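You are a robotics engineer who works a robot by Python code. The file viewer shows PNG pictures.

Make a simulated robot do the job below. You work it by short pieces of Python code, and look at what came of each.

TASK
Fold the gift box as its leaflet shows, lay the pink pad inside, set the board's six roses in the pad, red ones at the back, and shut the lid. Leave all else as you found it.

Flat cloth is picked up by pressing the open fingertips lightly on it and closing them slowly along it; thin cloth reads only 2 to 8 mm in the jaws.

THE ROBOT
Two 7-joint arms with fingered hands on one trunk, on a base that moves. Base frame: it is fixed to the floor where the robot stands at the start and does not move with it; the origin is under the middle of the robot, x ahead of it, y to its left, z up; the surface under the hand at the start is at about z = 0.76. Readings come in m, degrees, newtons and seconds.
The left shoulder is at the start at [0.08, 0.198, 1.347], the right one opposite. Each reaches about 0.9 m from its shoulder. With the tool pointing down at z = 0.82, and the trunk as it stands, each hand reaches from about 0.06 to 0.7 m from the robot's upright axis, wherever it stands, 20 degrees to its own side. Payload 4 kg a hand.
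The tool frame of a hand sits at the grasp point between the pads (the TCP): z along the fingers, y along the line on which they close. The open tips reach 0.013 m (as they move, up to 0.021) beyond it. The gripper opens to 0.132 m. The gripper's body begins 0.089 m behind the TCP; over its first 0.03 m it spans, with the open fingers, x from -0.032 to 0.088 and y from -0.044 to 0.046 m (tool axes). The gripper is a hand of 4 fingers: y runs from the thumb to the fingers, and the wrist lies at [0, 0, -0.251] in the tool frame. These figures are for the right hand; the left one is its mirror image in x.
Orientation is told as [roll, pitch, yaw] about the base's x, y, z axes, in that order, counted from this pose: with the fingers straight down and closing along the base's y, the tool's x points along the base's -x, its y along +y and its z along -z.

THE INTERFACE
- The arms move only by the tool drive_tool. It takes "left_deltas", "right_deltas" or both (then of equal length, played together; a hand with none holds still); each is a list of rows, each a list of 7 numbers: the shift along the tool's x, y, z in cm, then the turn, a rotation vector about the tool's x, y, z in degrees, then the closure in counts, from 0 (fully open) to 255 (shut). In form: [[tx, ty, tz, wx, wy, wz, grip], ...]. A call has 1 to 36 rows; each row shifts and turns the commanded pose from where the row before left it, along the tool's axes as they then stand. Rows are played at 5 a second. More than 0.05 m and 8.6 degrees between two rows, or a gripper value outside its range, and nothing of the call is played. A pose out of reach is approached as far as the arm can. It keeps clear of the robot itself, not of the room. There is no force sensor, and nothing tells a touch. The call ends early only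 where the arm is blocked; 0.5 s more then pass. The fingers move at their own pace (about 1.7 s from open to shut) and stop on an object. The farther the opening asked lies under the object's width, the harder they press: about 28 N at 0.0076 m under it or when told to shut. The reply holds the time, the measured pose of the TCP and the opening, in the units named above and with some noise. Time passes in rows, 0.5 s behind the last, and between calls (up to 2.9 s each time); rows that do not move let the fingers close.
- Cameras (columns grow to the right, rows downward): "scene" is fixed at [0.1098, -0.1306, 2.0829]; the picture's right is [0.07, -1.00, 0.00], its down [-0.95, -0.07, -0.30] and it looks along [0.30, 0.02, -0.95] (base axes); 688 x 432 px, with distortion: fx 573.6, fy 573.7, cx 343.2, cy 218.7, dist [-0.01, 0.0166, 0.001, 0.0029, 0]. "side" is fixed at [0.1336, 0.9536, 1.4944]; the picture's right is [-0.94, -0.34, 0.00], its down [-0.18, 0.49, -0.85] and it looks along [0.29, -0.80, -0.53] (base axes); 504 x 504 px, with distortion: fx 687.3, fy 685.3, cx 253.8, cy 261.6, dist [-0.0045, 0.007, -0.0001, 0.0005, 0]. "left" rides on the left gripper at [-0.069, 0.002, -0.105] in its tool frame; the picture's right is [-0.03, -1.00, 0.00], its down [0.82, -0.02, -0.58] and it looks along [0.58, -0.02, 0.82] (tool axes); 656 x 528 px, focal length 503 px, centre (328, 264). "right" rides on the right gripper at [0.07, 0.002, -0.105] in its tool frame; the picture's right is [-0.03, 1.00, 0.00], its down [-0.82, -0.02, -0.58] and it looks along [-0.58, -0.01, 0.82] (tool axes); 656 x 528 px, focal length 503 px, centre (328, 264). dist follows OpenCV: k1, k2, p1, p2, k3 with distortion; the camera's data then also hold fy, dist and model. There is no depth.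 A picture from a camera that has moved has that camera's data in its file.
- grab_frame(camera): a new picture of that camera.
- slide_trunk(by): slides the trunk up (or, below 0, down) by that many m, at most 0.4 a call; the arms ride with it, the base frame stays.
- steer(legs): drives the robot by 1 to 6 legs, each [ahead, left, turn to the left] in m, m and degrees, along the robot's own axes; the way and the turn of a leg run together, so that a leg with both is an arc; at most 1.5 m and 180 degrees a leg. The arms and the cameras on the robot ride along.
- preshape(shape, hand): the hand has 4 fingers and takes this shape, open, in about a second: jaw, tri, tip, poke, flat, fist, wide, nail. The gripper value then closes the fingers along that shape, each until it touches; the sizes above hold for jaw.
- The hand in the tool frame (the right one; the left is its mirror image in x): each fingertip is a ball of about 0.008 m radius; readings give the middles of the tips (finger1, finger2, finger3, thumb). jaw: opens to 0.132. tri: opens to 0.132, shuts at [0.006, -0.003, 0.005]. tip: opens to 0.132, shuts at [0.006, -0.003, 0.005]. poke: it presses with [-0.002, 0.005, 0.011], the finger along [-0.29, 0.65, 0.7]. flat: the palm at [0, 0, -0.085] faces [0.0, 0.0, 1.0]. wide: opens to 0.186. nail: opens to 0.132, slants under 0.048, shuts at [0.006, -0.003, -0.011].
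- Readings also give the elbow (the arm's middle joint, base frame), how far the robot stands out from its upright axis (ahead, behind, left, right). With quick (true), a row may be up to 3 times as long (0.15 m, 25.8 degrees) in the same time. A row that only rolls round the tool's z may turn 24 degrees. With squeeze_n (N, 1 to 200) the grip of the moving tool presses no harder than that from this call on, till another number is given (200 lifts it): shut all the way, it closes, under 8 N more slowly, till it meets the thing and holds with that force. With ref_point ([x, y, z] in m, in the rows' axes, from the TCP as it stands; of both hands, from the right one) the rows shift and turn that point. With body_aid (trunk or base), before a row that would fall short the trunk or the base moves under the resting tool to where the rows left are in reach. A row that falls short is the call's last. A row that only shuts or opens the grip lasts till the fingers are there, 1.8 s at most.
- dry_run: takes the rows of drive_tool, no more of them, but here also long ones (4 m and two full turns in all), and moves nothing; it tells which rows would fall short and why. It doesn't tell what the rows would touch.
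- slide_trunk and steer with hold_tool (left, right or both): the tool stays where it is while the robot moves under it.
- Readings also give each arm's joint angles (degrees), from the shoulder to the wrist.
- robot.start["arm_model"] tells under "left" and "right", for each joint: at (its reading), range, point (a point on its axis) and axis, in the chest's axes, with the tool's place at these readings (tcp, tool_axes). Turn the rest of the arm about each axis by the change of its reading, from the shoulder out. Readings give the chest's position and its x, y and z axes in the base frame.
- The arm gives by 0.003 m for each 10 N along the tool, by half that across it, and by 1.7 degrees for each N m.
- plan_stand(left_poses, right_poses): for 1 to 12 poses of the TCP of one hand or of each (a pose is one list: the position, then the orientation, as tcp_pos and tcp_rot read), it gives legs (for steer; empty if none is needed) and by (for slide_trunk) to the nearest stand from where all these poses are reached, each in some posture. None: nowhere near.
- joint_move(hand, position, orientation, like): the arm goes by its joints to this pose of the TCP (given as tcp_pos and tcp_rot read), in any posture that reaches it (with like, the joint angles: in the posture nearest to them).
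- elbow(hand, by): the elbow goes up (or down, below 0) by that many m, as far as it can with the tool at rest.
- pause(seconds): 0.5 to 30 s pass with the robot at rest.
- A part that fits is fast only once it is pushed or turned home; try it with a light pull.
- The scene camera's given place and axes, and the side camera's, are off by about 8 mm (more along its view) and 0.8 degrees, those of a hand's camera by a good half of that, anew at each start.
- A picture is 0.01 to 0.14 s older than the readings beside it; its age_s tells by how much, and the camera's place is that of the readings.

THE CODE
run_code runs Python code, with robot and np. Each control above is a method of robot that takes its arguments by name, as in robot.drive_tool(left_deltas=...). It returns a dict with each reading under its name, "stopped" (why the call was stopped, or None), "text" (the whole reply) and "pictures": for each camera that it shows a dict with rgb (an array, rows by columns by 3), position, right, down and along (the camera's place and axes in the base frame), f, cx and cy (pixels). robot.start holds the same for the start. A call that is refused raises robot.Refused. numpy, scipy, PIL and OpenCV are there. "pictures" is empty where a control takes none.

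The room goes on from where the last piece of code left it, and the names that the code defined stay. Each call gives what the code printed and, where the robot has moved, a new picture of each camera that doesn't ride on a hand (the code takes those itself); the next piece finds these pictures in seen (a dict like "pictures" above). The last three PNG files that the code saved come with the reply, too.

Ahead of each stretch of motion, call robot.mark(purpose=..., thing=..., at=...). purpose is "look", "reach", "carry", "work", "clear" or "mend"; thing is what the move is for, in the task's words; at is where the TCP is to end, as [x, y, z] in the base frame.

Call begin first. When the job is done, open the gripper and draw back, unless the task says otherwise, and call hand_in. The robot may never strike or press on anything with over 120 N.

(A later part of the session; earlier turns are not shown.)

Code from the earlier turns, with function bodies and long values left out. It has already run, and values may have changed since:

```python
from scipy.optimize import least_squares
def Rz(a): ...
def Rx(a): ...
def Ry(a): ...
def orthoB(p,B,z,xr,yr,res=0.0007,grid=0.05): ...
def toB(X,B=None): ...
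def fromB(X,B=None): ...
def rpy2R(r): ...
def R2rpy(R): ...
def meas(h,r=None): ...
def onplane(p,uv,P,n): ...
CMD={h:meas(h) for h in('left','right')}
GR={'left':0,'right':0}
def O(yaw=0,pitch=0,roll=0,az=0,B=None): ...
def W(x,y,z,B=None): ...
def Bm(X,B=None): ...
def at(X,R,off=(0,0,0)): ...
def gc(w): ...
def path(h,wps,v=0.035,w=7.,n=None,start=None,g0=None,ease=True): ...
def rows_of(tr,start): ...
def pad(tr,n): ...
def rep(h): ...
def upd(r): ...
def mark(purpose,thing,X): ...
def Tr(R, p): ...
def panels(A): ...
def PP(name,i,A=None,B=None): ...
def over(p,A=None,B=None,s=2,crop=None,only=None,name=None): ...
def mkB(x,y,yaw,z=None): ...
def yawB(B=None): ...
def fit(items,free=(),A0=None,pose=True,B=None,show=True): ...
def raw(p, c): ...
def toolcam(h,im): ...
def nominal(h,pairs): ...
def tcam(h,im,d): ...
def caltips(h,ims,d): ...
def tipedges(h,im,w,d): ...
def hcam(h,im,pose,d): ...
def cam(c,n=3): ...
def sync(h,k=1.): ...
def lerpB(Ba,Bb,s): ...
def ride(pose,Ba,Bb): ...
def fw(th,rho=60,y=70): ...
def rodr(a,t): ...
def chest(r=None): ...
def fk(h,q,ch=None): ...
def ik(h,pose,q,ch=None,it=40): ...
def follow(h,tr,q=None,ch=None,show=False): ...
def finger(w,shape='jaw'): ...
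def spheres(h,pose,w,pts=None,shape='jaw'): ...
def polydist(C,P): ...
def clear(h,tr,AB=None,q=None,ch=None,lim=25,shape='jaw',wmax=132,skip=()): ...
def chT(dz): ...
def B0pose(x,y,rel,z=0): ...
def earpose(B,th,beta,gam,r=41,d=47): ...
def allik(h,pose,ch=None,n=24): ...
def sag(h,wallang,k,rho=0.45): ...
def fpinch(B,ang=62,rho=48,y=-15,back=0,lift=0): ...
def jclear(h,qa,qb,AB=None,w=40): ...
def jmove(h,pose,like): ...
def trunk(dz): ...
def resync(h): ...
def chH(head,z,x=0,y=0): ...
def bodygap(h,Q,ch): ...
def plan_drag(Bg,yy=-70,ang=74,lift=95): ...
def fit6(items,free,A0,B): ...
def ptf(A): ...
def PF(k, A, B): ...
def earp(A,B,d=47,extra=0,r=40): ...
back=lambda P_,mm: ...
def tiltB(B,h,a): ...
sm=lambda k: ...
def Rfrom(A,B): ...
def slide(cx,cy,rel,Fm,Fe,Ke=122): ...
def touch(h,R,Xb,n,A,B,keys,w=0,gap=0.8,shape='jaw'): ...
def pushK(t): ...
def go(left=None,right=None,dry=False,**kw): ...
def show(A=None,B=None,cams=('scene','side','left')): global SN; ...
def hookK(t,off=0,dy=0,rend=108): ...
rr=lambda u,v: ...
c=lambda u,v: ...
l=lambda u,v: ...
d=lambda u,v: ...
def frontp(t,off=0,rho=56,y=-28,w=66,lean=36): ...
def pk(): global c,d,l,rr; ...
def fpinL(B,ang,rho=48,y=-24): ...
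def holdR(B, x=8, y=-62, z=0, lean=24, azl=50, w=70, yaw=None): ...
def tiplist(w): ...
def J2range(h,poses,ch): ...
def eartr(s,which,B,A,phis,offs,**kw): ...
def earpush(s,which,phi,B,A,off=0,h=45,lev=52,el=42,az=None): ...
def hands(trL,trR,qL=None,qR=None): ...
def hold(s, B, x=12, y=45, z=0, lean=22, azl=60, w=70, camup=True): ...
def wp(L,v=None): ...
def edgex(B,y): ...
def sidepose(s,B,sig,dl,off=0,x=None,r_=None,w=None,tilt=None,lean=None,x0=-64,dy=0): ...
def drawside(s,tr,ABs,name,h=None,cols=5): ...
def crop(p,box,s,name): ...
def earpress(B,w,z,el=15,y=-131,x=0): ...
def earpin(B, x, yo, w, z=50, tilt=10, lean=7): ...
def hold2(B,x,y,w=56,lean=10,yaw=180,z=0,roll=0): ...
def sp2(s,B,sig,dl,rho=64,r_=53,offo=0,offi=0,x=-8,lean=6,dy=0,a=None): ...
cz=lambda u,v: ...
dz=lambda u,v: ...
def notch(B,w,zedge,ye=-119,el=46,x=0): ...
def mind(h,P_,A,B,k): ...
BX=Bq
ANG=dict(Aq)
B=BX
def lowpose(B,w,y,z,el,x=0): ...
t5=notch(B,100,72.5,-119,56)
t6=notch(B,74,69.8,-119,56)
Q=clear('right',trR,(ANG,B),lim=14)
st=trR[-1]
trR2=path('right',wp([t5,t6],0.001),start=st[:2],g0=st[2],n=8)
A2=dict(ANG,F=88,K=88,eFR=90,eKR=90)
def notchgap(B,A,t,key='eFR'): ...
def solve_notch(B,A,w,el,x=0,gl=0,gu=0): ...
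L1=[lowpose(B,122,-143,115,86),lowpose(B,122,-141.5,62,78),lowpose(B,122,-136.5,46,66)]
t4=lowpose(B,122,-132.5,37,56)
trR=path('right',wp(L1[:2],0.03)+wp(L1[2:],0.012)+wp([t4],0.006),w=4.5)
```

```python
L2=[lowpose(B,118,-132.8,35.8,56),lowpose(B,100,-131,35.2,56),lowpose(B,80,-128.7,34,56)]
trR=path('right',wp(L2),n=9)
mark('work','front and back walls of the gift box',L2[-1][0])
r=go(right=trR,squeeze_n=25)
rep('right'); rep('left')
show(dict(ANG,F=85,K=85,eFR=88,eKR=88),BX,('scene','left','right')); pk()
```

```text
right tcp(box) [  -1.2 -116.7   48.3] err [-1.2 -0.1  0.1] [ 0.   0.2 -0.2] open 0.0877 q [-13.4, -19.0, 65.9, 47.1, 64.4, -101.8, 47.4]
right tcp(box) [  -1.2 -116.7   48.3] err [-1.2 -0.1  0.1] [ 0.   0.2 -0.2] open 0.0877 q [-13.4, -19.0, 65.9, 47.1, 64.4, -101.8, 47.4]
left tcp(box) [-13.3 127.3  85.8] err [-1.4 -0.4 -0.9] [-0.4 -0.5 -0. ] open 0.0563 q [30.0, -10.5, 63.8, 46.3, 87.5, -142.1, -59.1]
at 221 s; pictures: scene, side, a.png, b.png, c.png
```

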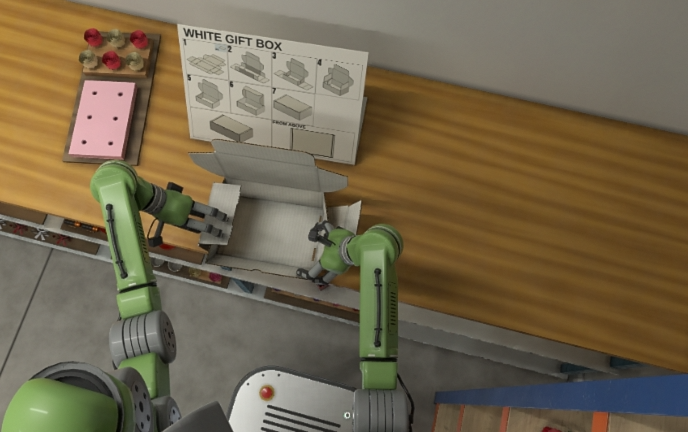

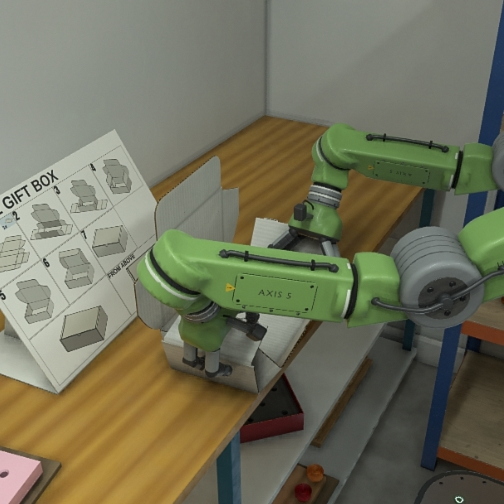

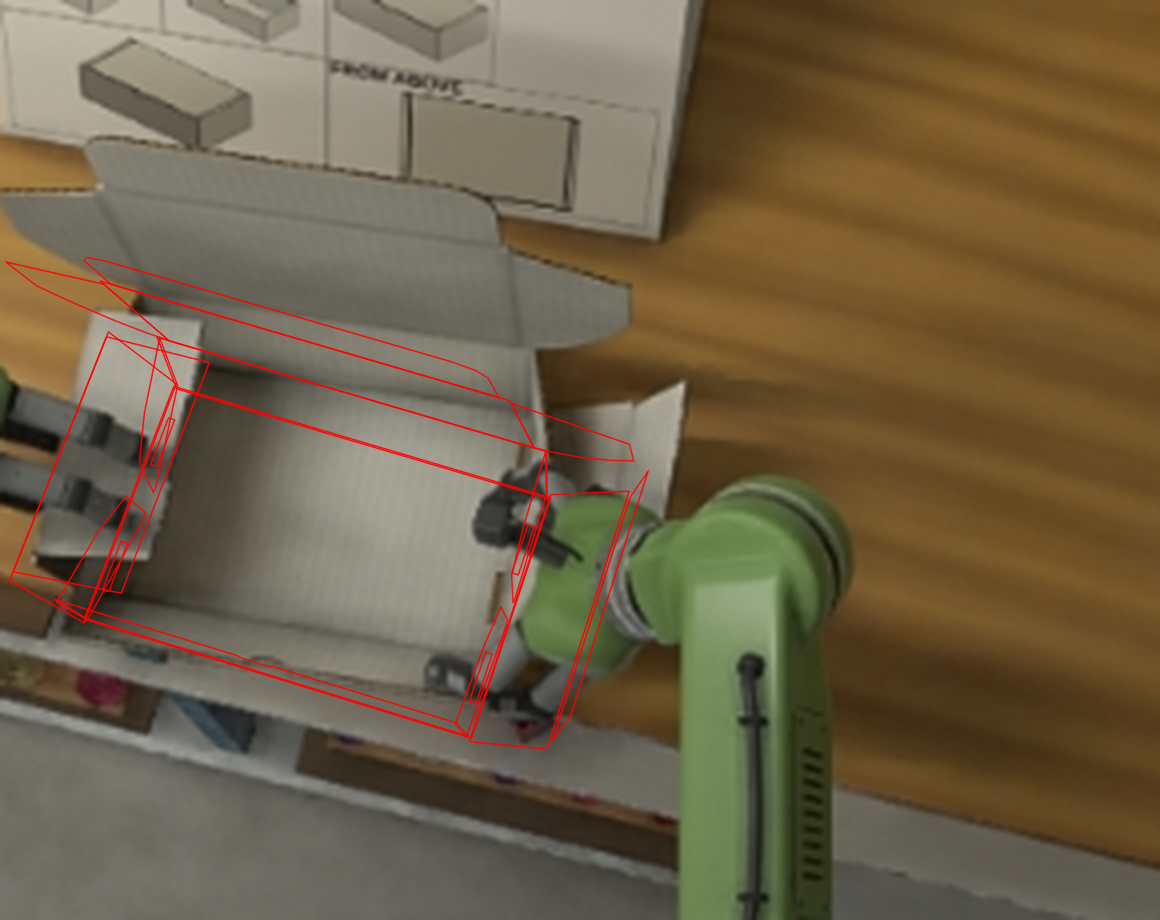

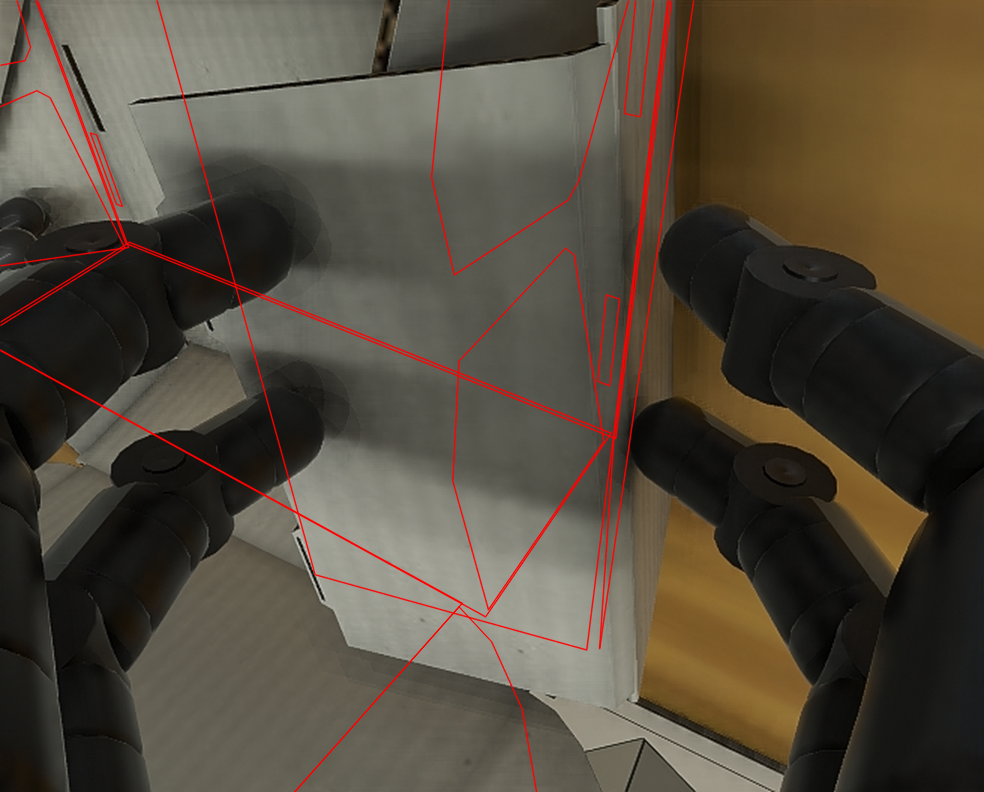

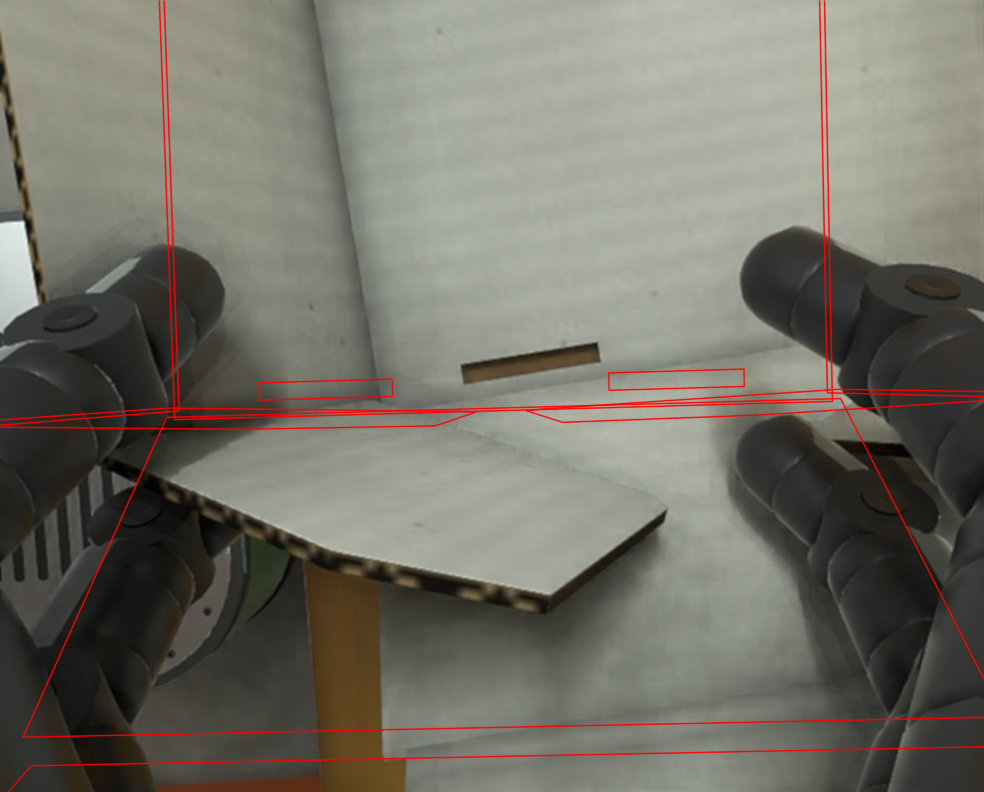

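```python
items=[(*rr(462,365),'slotR-1',None)][:0]
items=[(*rr(531,363),'slotR-1',None),(*rr(375,402),'floor',0),(*rr(317,10),'floor',(0,3)),(*rr(790,347),'floor',(0,1)),
(*rr(548,603),'eFR',3),(*rr(325,555),'eFR',4),(*rr(40,295),'F',(8,7)),(*rr(5,60),'F',(8,7)),
(*c(685,381),'bR',1+1),(*c(631,403),'sR',2),(*c(202,321),'bL',2),(*c(148,558),'bL',3),(*c(94,311),'bL',1),(*c(36,555),'bL',0),
(*c(105,190),'lid',2),(*c(507,247),'lid',3),(*c(530,348),'lid',0),(*c(140,296),'lid',1),
(*l(132,102),'bL',3),(*l(348,646),'bL',2),(*l(615,707),'bL',1),(*l(575,55),'bL',0)]
Bq,Aq=fit(items,('F','K','lid','eFR','sR','bR','sL','bL'),ANG,B=mkB(0.47,0.08,-5))
show(Aq,Bq,('scene','left','right')); pk()
```

```text
pose [0.4737 0.0849 0.7624] -4.0 in B0 [-26.6 401.1   0. ] {'F': np.float64(60.5), 'K': np.float64(77.8), 'lid': np.float64(11.7), 'eFR': np.float64(66.4), 'sR': np.float64(41.0), 'bR': np.float64(6.9), 'sL': np.float64(73.8), 'bL': np.float64(47.0)} res [2.3 7.7 2.  2.1 1.5 1.8 1.1 1.9 0.2 0.4 0.6 0.4 0.7 0.4 2.6 1.7 1.6 2.6
 2.2 0.2 2.5 0.3]
at 221 s; pictures: a.png, b.png, c.png
```

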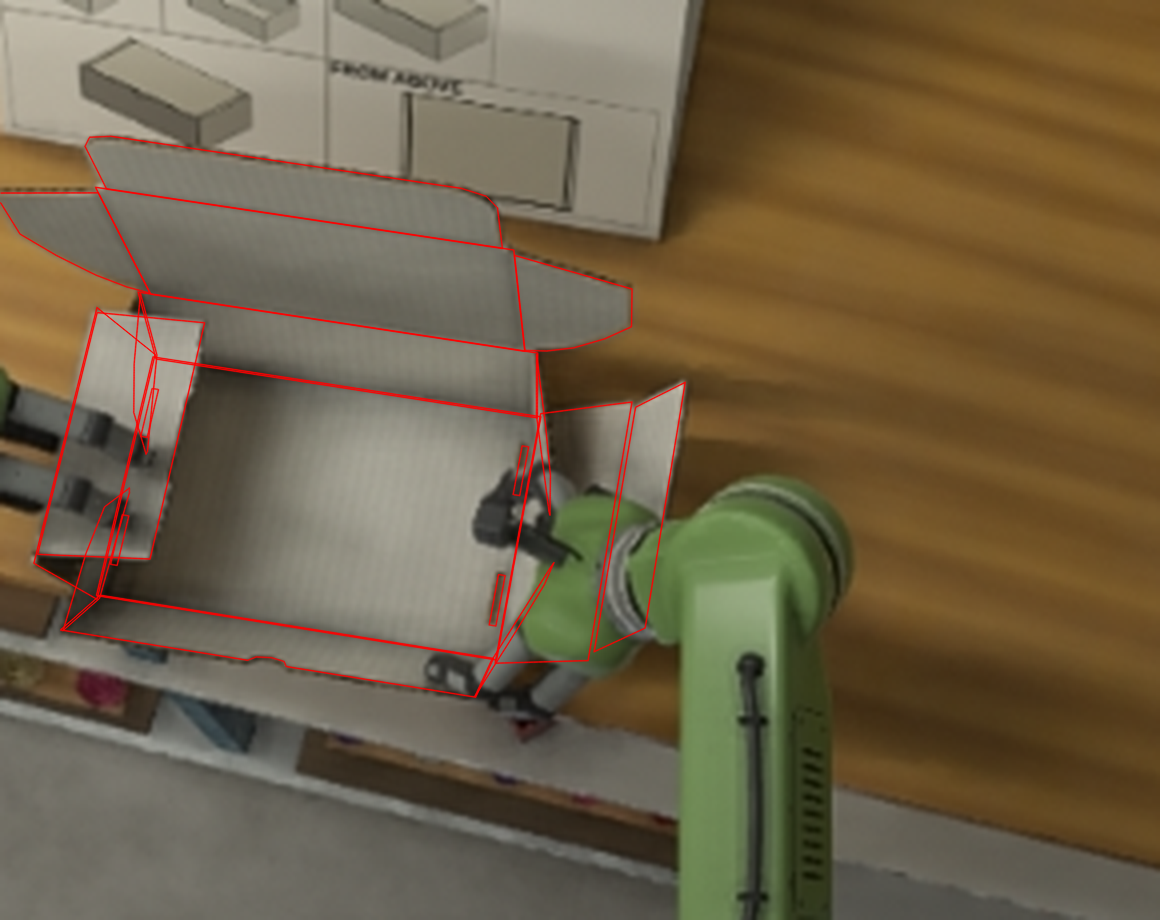

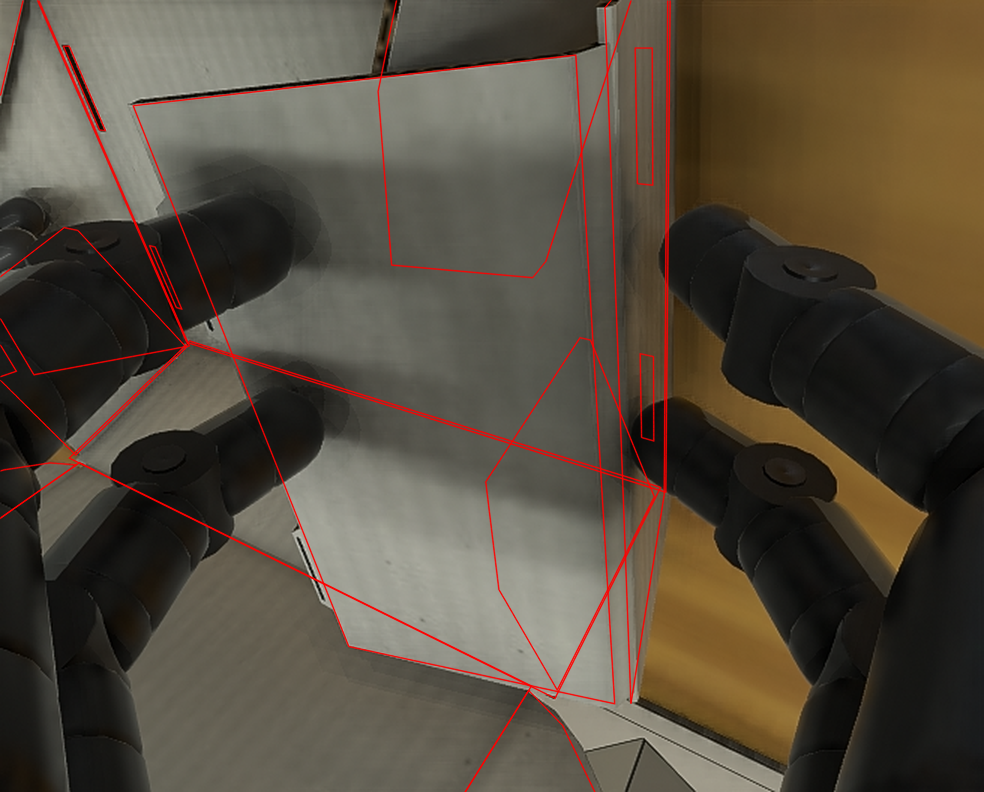

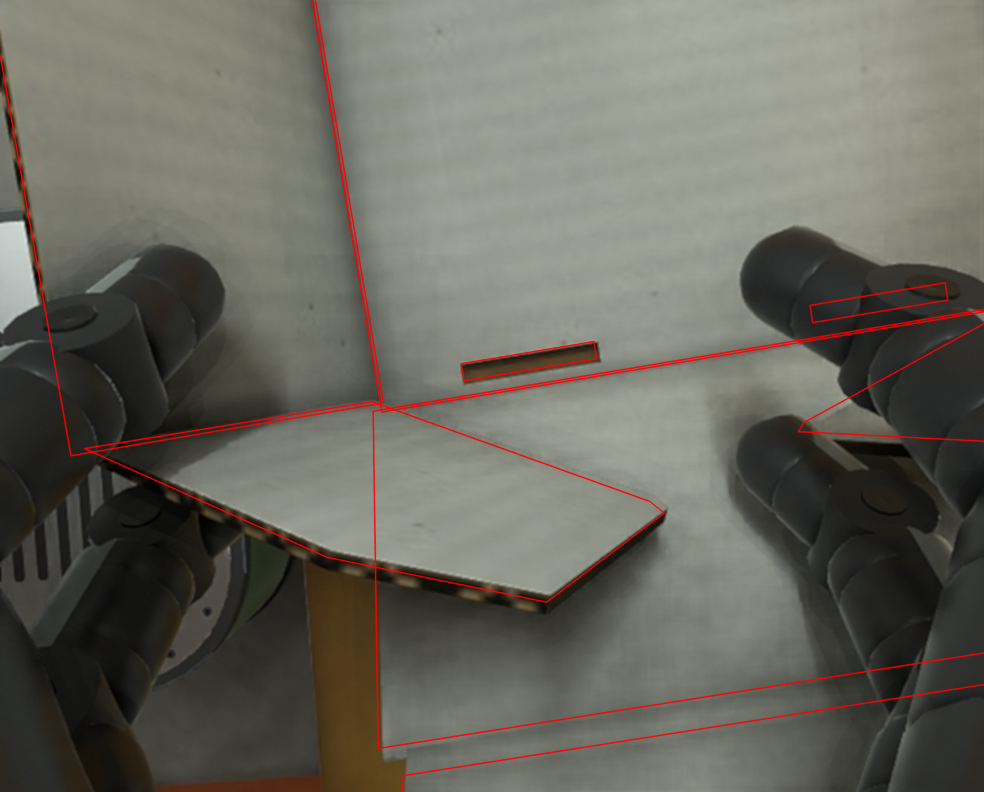

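```python
BX=Bq; ANG=dict(Aq,eKR=76,eFL=92,eKL=92); B=BX
p,R=CMD['right']
a=(p-R[:,2]*0.035+np.array([0,0,0.004]),R,GR['right']); 
b=lowpose(B,70,-158,100,62,x=-10)
c_=lowpose(B,16,-150,100,64,x=33)
trR=path('right',wp([a,b,c_],0.025),w=4)
Q=clear('right',trR,(ANG,B),lim=14); print(len(trR),[round(132*(1-t[2]/255)) for t in trR])
print(hands([CMD['left']+(GR['left'],)],trR))
```

```text
right maxerr 0.1 at 8 margins [ 94.  45.  23.  28.  95.  45. 120.] end [ -13.    9.   60.   30.   65. -116.   50.] maxstep 8.0
   {'bR/body': (-2, 0), 'bR/fing': (0, 1), 'eFR/tip': (6, 0), 'dR/fing': (6, 8), 'F/tip': (7, 0), 'eFR/fing': (8, 0), 'sR/tip': (8, 0), 'bR/tip': (12, 1), 'sR/fing': (13, 0), 'eKR/tip': (14, 0)}
9 [80, 80, 79, 74, 68, 58, 42, 26, 16]
(188, 0, 'tip', 'tip')
at 221 s; pictures: none, as the robot has not moved
```

```python
def qgrip(tr,g0,step=3.6):
    s=step*255/132; out=[]; g=g0; ge=tr[-1][2]
    for t in tr:
        if abs(t[2]-g)>=s: g=t[2] if (abs(ge-t[2])>=s or abs(ge-t[2])<1e-6) else ge
        out.append((t[0],t[1],g))
    return out
def lowp(B,w,xf,y,z,el,lean=0,side=1):
    """lower-row ball of the back (side=1) or front (side=-1) finger at (xf,y,z)"""
    R=O(yaw=-90,roll=90-el,pitch=-lean,B=B); lo=18 if R[2,0]<0 else -18
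    sy=np.sign((B[1].T@R)[0,1])*side
    return at(W(xf,y,z,B),R,(lo,sy*(w/2+8),5))+(gc(w),)
def gaps(B,A,t,key):
    R=t[1]; w=132*(1-t[2]/255); F=finger(w); lo=18 if R[2,0]<0 else -18
    ch=np.concatenate([np.linspace(F[1],F[2],19)[:-1],np.linspace(F[2],F[3],13)]); rad=np.r_[np.full(18,9.),np.linspace(9.,8,13)]; rad[16:21]=[9.3,9.8,10,9.8,9.3]
    P=fromB(panels(A)[key]/1000,B); out=[]; sb=np.sign((B[1].T@R)[0,1])
    for sy in(sb,-sb):
        for x in (lo,-lo):
            C=np.array([[x,sy*y,z] for y,z in ch])/1000@R.T+t[0]
            out.append((polydist(C,P)*1000-rad-0.85).min())
    return np.array(out)   # back low, back up, front low, front up
def earpt(A,key,s):
    P=panels(A)[key]; return P[5]+(P[4]-P[5])*s/46.6
res={}
for K_,ph in((77.8,76),(77.8,84),(82,87),(86,90),(91,90)):
    A=dict(ANG,K=K_,eKR=ph); e=earpt(A,'eKR',42)
    f=lambda v:(lambda g:[min(g[0],g[2]),g[1]])(gaps(B,A,lowp(B,20,e[0]+6,v[0],v[1],56,14),'eKR'))
    s=least_squares(f,[-142,48],diff_step=1e-3); t=lowp(B,20,e[0]+6,*s.x,56,14); res[(K_,ph)]=(e[0]+6,*s.x)
    print(K_,ph,'edge pt',e.round(1),'pose',np.round(res[(K_,ph)],1),gaps(B,A,t,'eKR').round(1)); clear('right',[t],(A,B),lim=12)
```

```text
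77.8 76 edge pt [  50.6 -127.9   75.1] pose [  56.6 -147.6   57.3] [12.6  0.  -0.   9.4]
right maxerr 0.0 at 0 margins [ 96.  60.  38.  42. 105.  72. 136.] end [-11.  -6.  57.  44.  59. -92.  36.] maxstep 0
   {'bR/body': (-1, 0), 'eKR/tip': (1, 0), 'bR/fing': (5, 0), 'eKR/fing': (11, 0), 'dR/fing': (12, 0)}
77.8 84 edge pt [  49.7 -122.1   75.3] pose [  55.7 -138.1   51.3] [ 8.3 -0.  -0.   5.9]
right maxerr 0.0 at 0 margins [ 95.  61.  39.  42. 105.  73. 136.] end [-12.  -5.  56.  44.  59. -91.  36.] maxstep 0
   {'eKR/tip': (1, 0), 'bR/body': (1, 0), 'eKR/fing': (5, 0), 'bR/fing': (9, 0)}
82 87 edge pt [  44.1 -119.9   73.2] pose [  50.1 -134.9   47.8] [ 6.6  0.  -0.   6.2]
right maxerr 0.1 at 0 margins [ 94.  59.  39.  42. 106.  74. 136.] end [-13.  -7.  56.  44.  58. -90.  36.] maxstep 0
   {'eKR/tip': (1, 0), 'bR/body': (2, 0), 'eKR/fing': (4, 0), 'eFR/fing': (10, 0), 'bR/fing': (10, 0), 'dR/fing': (10, 0)}
86 90 edge pt [  39.  -117.7   70.8] pose [  45.  -131.4   43.7] [ 4.9  0.  -0.   6.4]
right maxerr 0.1 at 0 margins [ 93.  58.  39.  43. 106.  75. 136.] end [-14.  -8.  56.  45.  58. -89.  36.] maxstep 0
   {'eKR/tip': (1, 0), 'eFR/fing': (3, 0), 'eKR/fing': (3, 0), 'bR/body': (3, 0), 'dR/fing': (7, 0), 'bR/fing': (12, 0)}
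91 90 edge pt [  32.9 -117.7   67.3] pose [  38.9 -131.4   40.4] [ 4.9  0.  -0.   8. ]
right maxerr 0.1 at 0 margins [ 93.  57.  38.  44. 106.  75. 136.] end [-14.  -9.  57.  46.  58. -89.  36.] maxstep 0
   {'eFR/fing': (-4, 0), 'eKR/tip': (1, 0), 'bR/body': (1, 0), 'eKR/fing': (3, 0), 'dR/fing': (4, 0), 'bR/fing': (10, 0)}
at 221 s; pictures: none, as the robot has not moved
```

```python
c_=lowp(B,20,55,-154,103,60,12)
trR=qgrip(path('right',wp([a,b,c_],0.025),w=4),GR['right'])
Q=clear('right',trR,(ANG,B),lim=14); print(len(trR),[round(132*(1-t[2]/255)) for t in trR])
mark('mend','back right ear of the gift box',c_[0])
r=go(right=trR)
show(ANG,BX,('scene','left','right')); pk()
```

```text
right maxerr 0.0 at 3 margins [ 95.  45.  23.  35.  95.  45. 120.] end [ -12.   -5.   64.   44.   60. -103.   44.] maxstep 8.0
   {'bR/body': (-2, 0), 'bR/fing': (0, 1), 'eFR/tip': (6, 0), 'F/tip': (7, 0), 'eFR/fing': (8, 0), 'sR/tip': (8, 0), 'bR/tip': (12, 1), 'dR/fing': (12, 8), 'sR/fing': (13, 0), 'eKR/tip': (14, 0)}
9 [80, 80, 80, 75, 69, 60, 45, 29, 20]
right tcp(box) [  38.  -138.4  112.6] err [ 1.6  0.6 -0.4] [0.1 0.3 0.2] open 0.021 q [-12.1, -5.4, 63.3, 45.3, 60.6, -104.5, 45.4]
at 223 s; pictures: scene, side, a.png, b.png, c.png
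```

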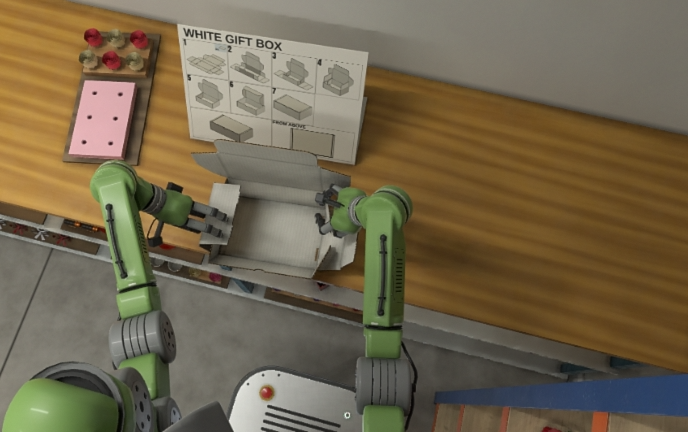

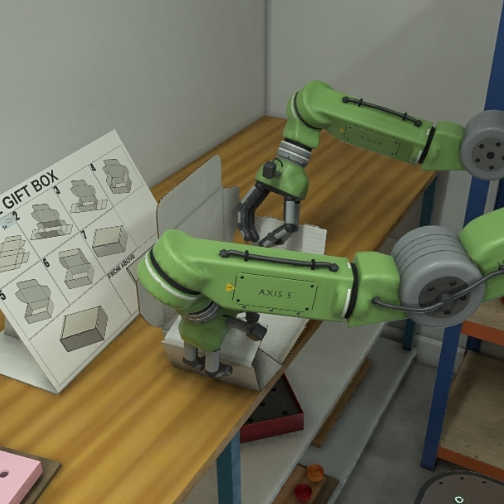

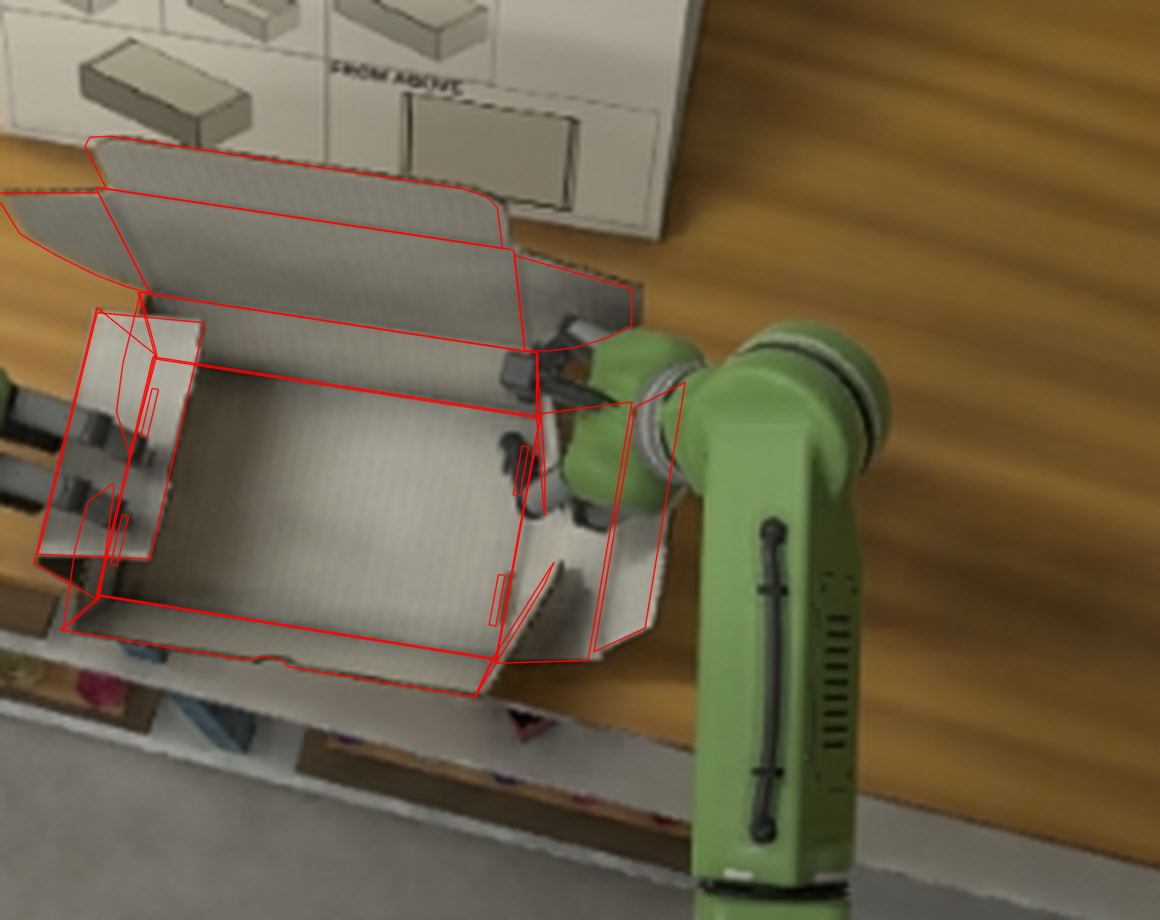

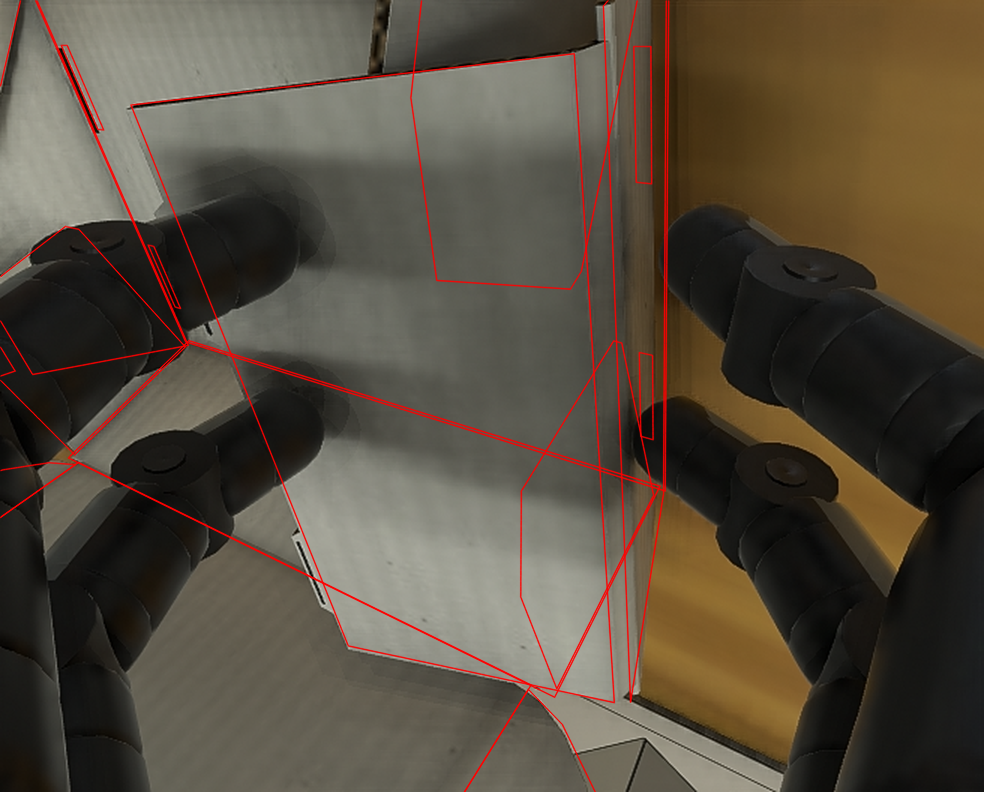

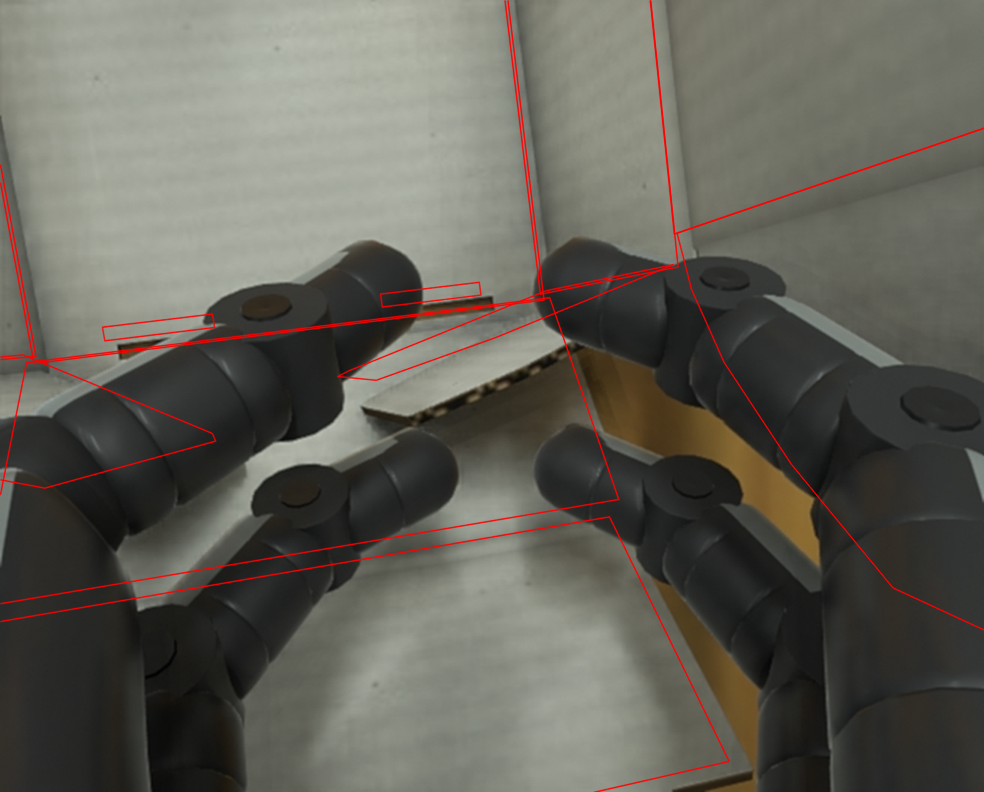

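```python
items=[(*rr(47,372),'floor',0),(*rr(517,10),'floor',(1,2)),(*rr(538,200),'floor',(1,2)),(*rr(3,125),'floor',(0,3)),
(*rr(492,298),'slotR1',1),(*rr(119,346),'slotR-1',1),
(*rr(413,420),'eKR',3),(*rr(362,410),'eKR',2),(*rr(560,352),'eKR',(3,4)),(*rr(695,248),'lid',0),(*rr(980,165),'lid',(0,3)),
(*rr(752,773),'bR',2),(*c(602,659),'sR',3),(*c(656,626),'bR',3),(*c(480,695),'F',8),(*c(66,630),'F',2),(*c(563,566),'eFR',3),
(*c(108,190),'lid',2),(*c(513,247),'lid',3),
(*l(128,107),'bL',3),(*l(348,648),'bL',2),(*l(573,52),'bL',0)]
Bq,Aq=fit(items,('F','K','lid','eKR','eFR','sR','bR','sL','bL'),ANG)
show(Aq,Bq,('scene','left','right')); pk()
```

```text
pose [0.4751 0.0801 0.7624] -3.3 in B0 [-24.5 396.6   0. ] {'F': np.float64(61.5), 'K': np.float64(76.3), 'lid': np.float64(14.5), 'eKR': np.float64(71.5), 'eFR': np.float64(64.3), 'sR': np.float64(40.2), 'bR': np.float64(8.7), 'sL': np.float64(70.3), 'bL': np.float64(49.3)} res [6.  1.  1.3 2.2 3.2 2.4 0.4 0.7 1.6 0.4 0.4 0.3 1.  1.1 2.1 1.3 3.6 1.6
 2.  2.3 2.2 1.7]
at 223 s; pictures: a.png, b.png, c.png
```

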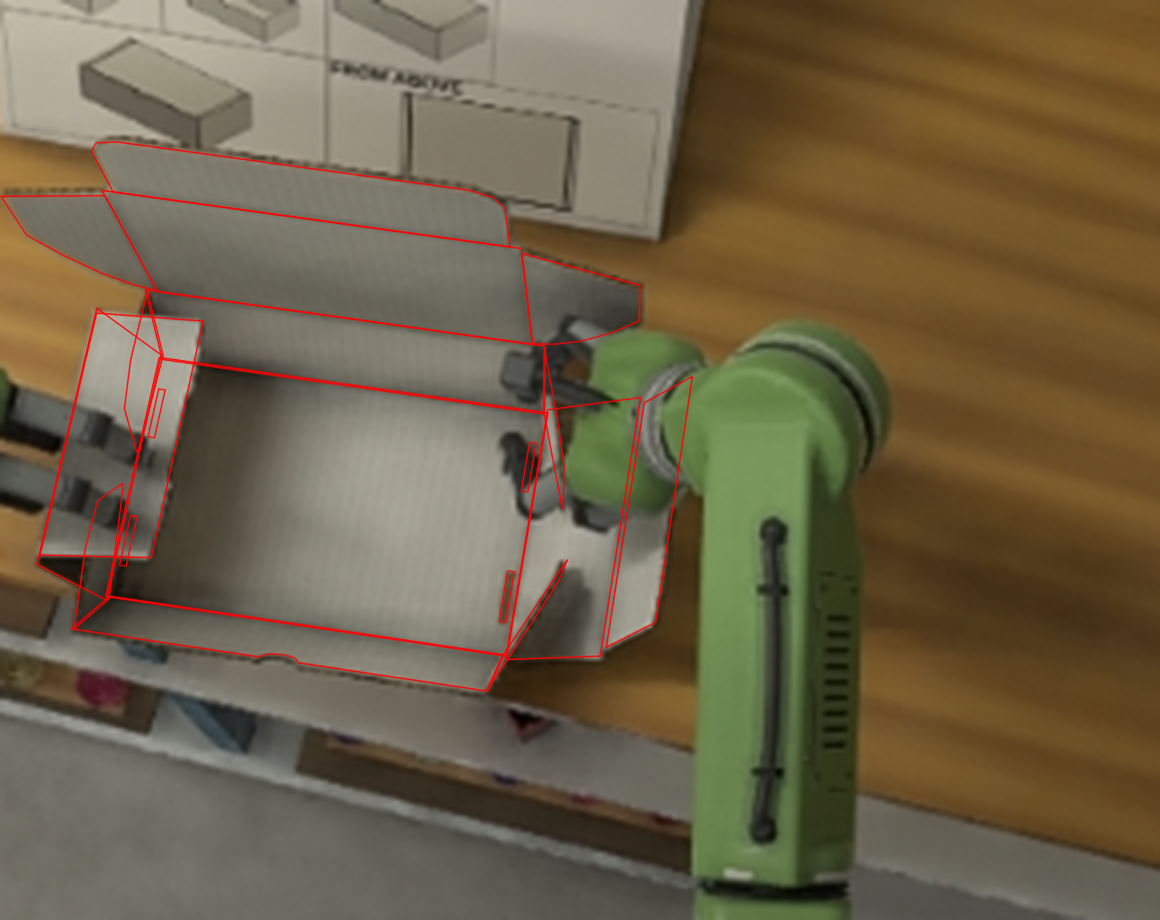

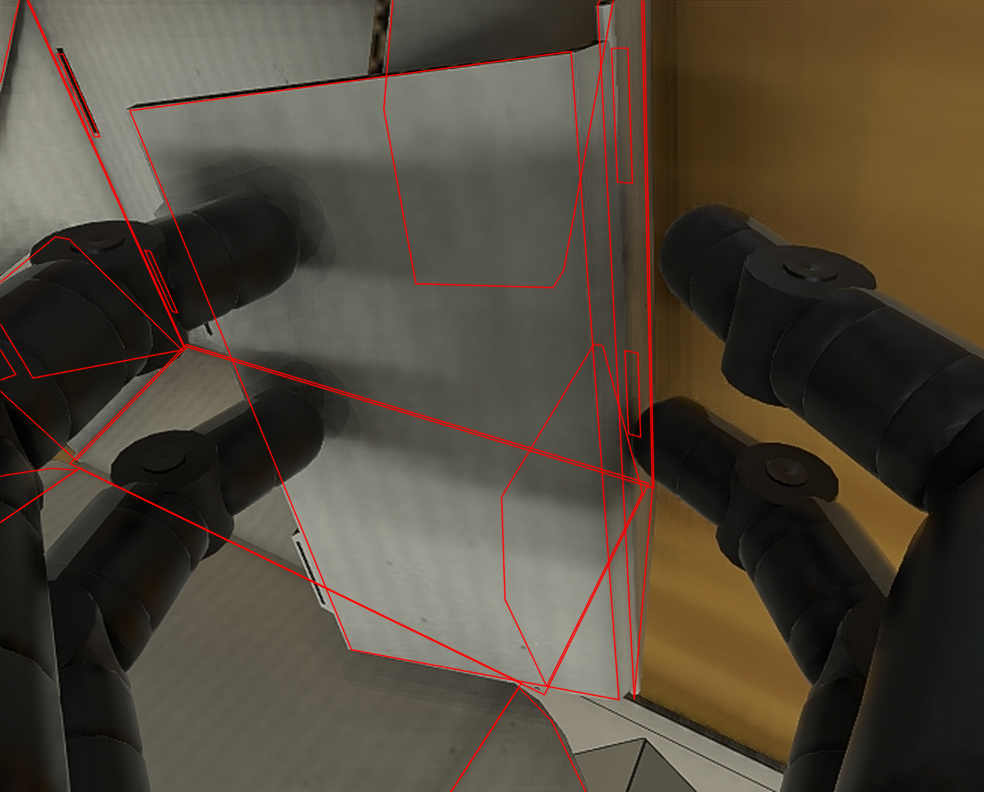

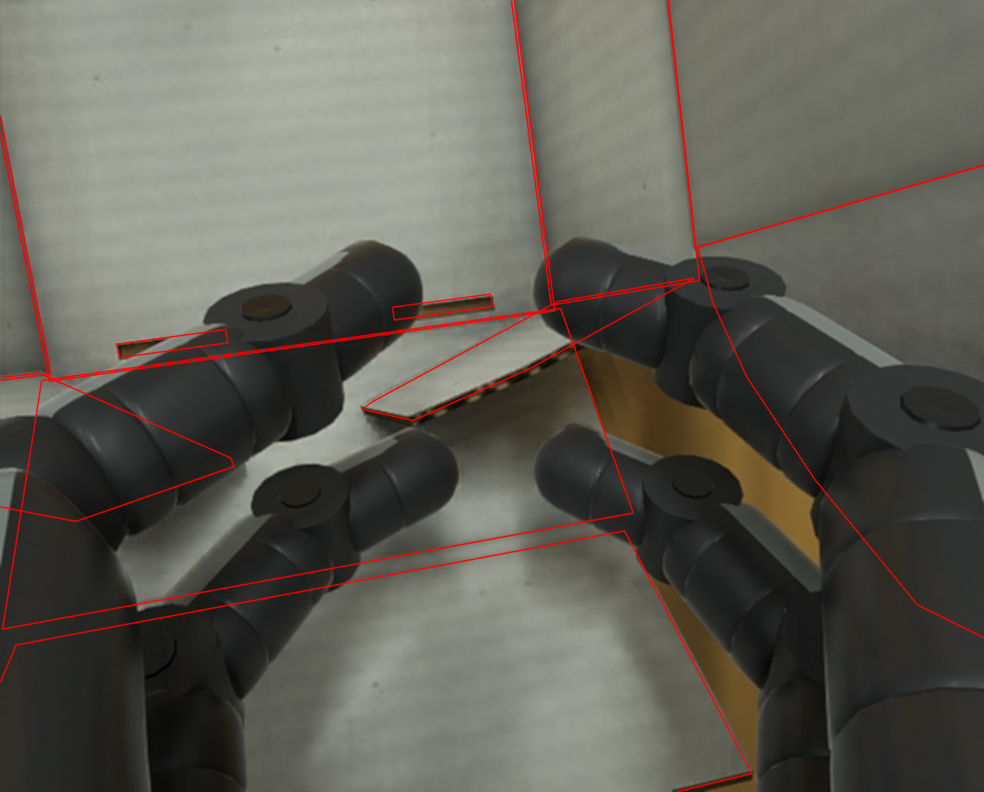

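```python
BX=Bq; ANG=dict(Aq); B=BX; sync('right')
def seat(B,A,key,w,lean,s=42,el=56,dz=0,dx=6,side=1):
    e=earpt(A,key,s); i0=0 if side==1 else 2
    f=lambda v:(lambda g:[min(g[0],g[2]),g[i0+1]])(gaps(B,A,lowp(B,w,e[0]+dx,v[0],v[1],el,lean,side),key))
    s_=least_squares(f,[e[1]-14,e[2]-24],diff_step=1e-3); print(key,round(A[key[1]]),round(A[key]),np.round([e[0]+dx,*s_.x],1),s_.fun.round(1))
    return lowp(B,w,e[0]+dx,s_.x[0],s_.x[1]+dz,el,lean,side)
Ls=[];As=[]
for K_,ph,dz in((76.3,72,6),(76.3,80,0),(79,85,-3),(84,89,-3.5),(88,91,-3.5),(91.5,91,-3.5)):
    A=dict(ANG,K=K_,eKR=ph); As.append(A); Ls.append(seat(B,A,'eKR',20,12,dz=dz,dx=5))
p0=lowp(B,20,57,-156,80,58,12)
trR=path('right',wp([p0,Ls[0]],0.015)+wp(Ls[1:],0.006),w=4)
Q=clear('right',trR[:5],(ANG,B),lim=10); print(len(trR))
for t,A in zip(Ls,As): clear('right',[t],(A,B),lim=8)
```

```text
eKR 76 72 [  58.3 -152.1   60.3] [0. 0.]
eKR 76 80 [  57.1 -142.2   53.7] [-0. -0.]
eKR 79 85 [  53.1 -136.5   49.5] [0. 0.]
eKR 84 89 [  46.5 -131.9   44.6] [-0.  0.]
eKR 88 91 [  41.5 -129.5   41. ] [0. 0.]
eKR 92 91 [  37.3 -129.4   38.4] [0. 0.]
right maxerr 0.1 at 3 margins [ 96.  62.  33.  41. 101.  61. 129.] end [-10.  -2.  55.  43.  62. -96.  36.] maxstep 3.0
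   {'eKR/tip': (-6, 4), 'bR/body': (2, 4), 'eKR/fing': (5, 4), 'bR/fing': (6, 3), 'dR/fing': (9, 2)}
12
right maxerr 0.0 at 0 margins [ 98.  64.  39.  41. 101.  66. 135.] end [ -9.  -2.  56.  43.  63. -98.  37.] maxstep 0
   {'eKR/tip': (0, 0), 'bR/fing': (6, 0)}
right maxerr 0.1 at 0 margins [ 96.  64.  41.  41. 103.  69. 136.] end [-11.  -2.  54.  43.  61. -95.  36.] maxstep 0
   {'bR/body': (0, 0), 'eKR/tip': (1, 0), 'eKR/fing': (7, 0), 'bR/fing': (8, 0)}
right maxerr 0.1 at 0 margins [ 96.  64.  42.  41. 103.  70. 137.] end [-11.  -2.  53.  43.  61. -94.  35.] maxstep 0
   {'eKR/tip': (-1, 0), 'bR/body': (0, 0), 'eKR/fing': (1, 0), 'bR/fing': (8, 0)}
right maxerr 0.0 at 0 margins [ 95.  62.  42.  42. 104.  71. 137.] end [-12.  -4.  53.  44.  60. -93.  35.] maxstep 0
   {'eKR/tip': (-1, 0), 'eKR/fing': (-1, 0), 'bR/body': (0, 0), 'eFR/fing': (5, 0), 'dR/fing': (6, 0)}
right maxerr 0.0 at 0 margins [ 94.  61.  41.  43. 104.  71. 137.] end [-13.  -5.  54.  45.  60. -93.  35.] maxstep 0
   {'eFR/fing': (-1, 0), 'eKR/fing': (-1, 0), 'eKR/tip': (0, 0), 'bR/body': (1, 0), 'dR/fing': (4, 0)}
right maxerr 0.0 at 0 margins [ 94.  60.  41.  43. 104.  72. 137.] end [-13.  -6.  54.  45.  60. -92.  35.] maxstep 0
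   {'eFR/fing': (-6, 0), 'eKR/fing': (-1, 0), 'eKR/tip': (0, 0), 'bR/body': (0, 0), 'dR/fing': (3, 0)}
at 223 s; pictures: none, as the robot has not moved
```

```python
mark('work','back wall of the gift box',trR[-1][0])
r=go(right=trR)
show(As[-1],BX,('scene','left','right')); pk()
```

```text
right tcp(box) [  17.8 -114.9   46.8] err [-0.9  0.2  0.9] [ 0.  -0.1 -0. ] open 0.0208 q [-13.1, -6.8, 54.9, 45.6, 59.6, -92.1, 35.5]
at 226 s; pictures: scene, side, a.png, b.png, c.png
```

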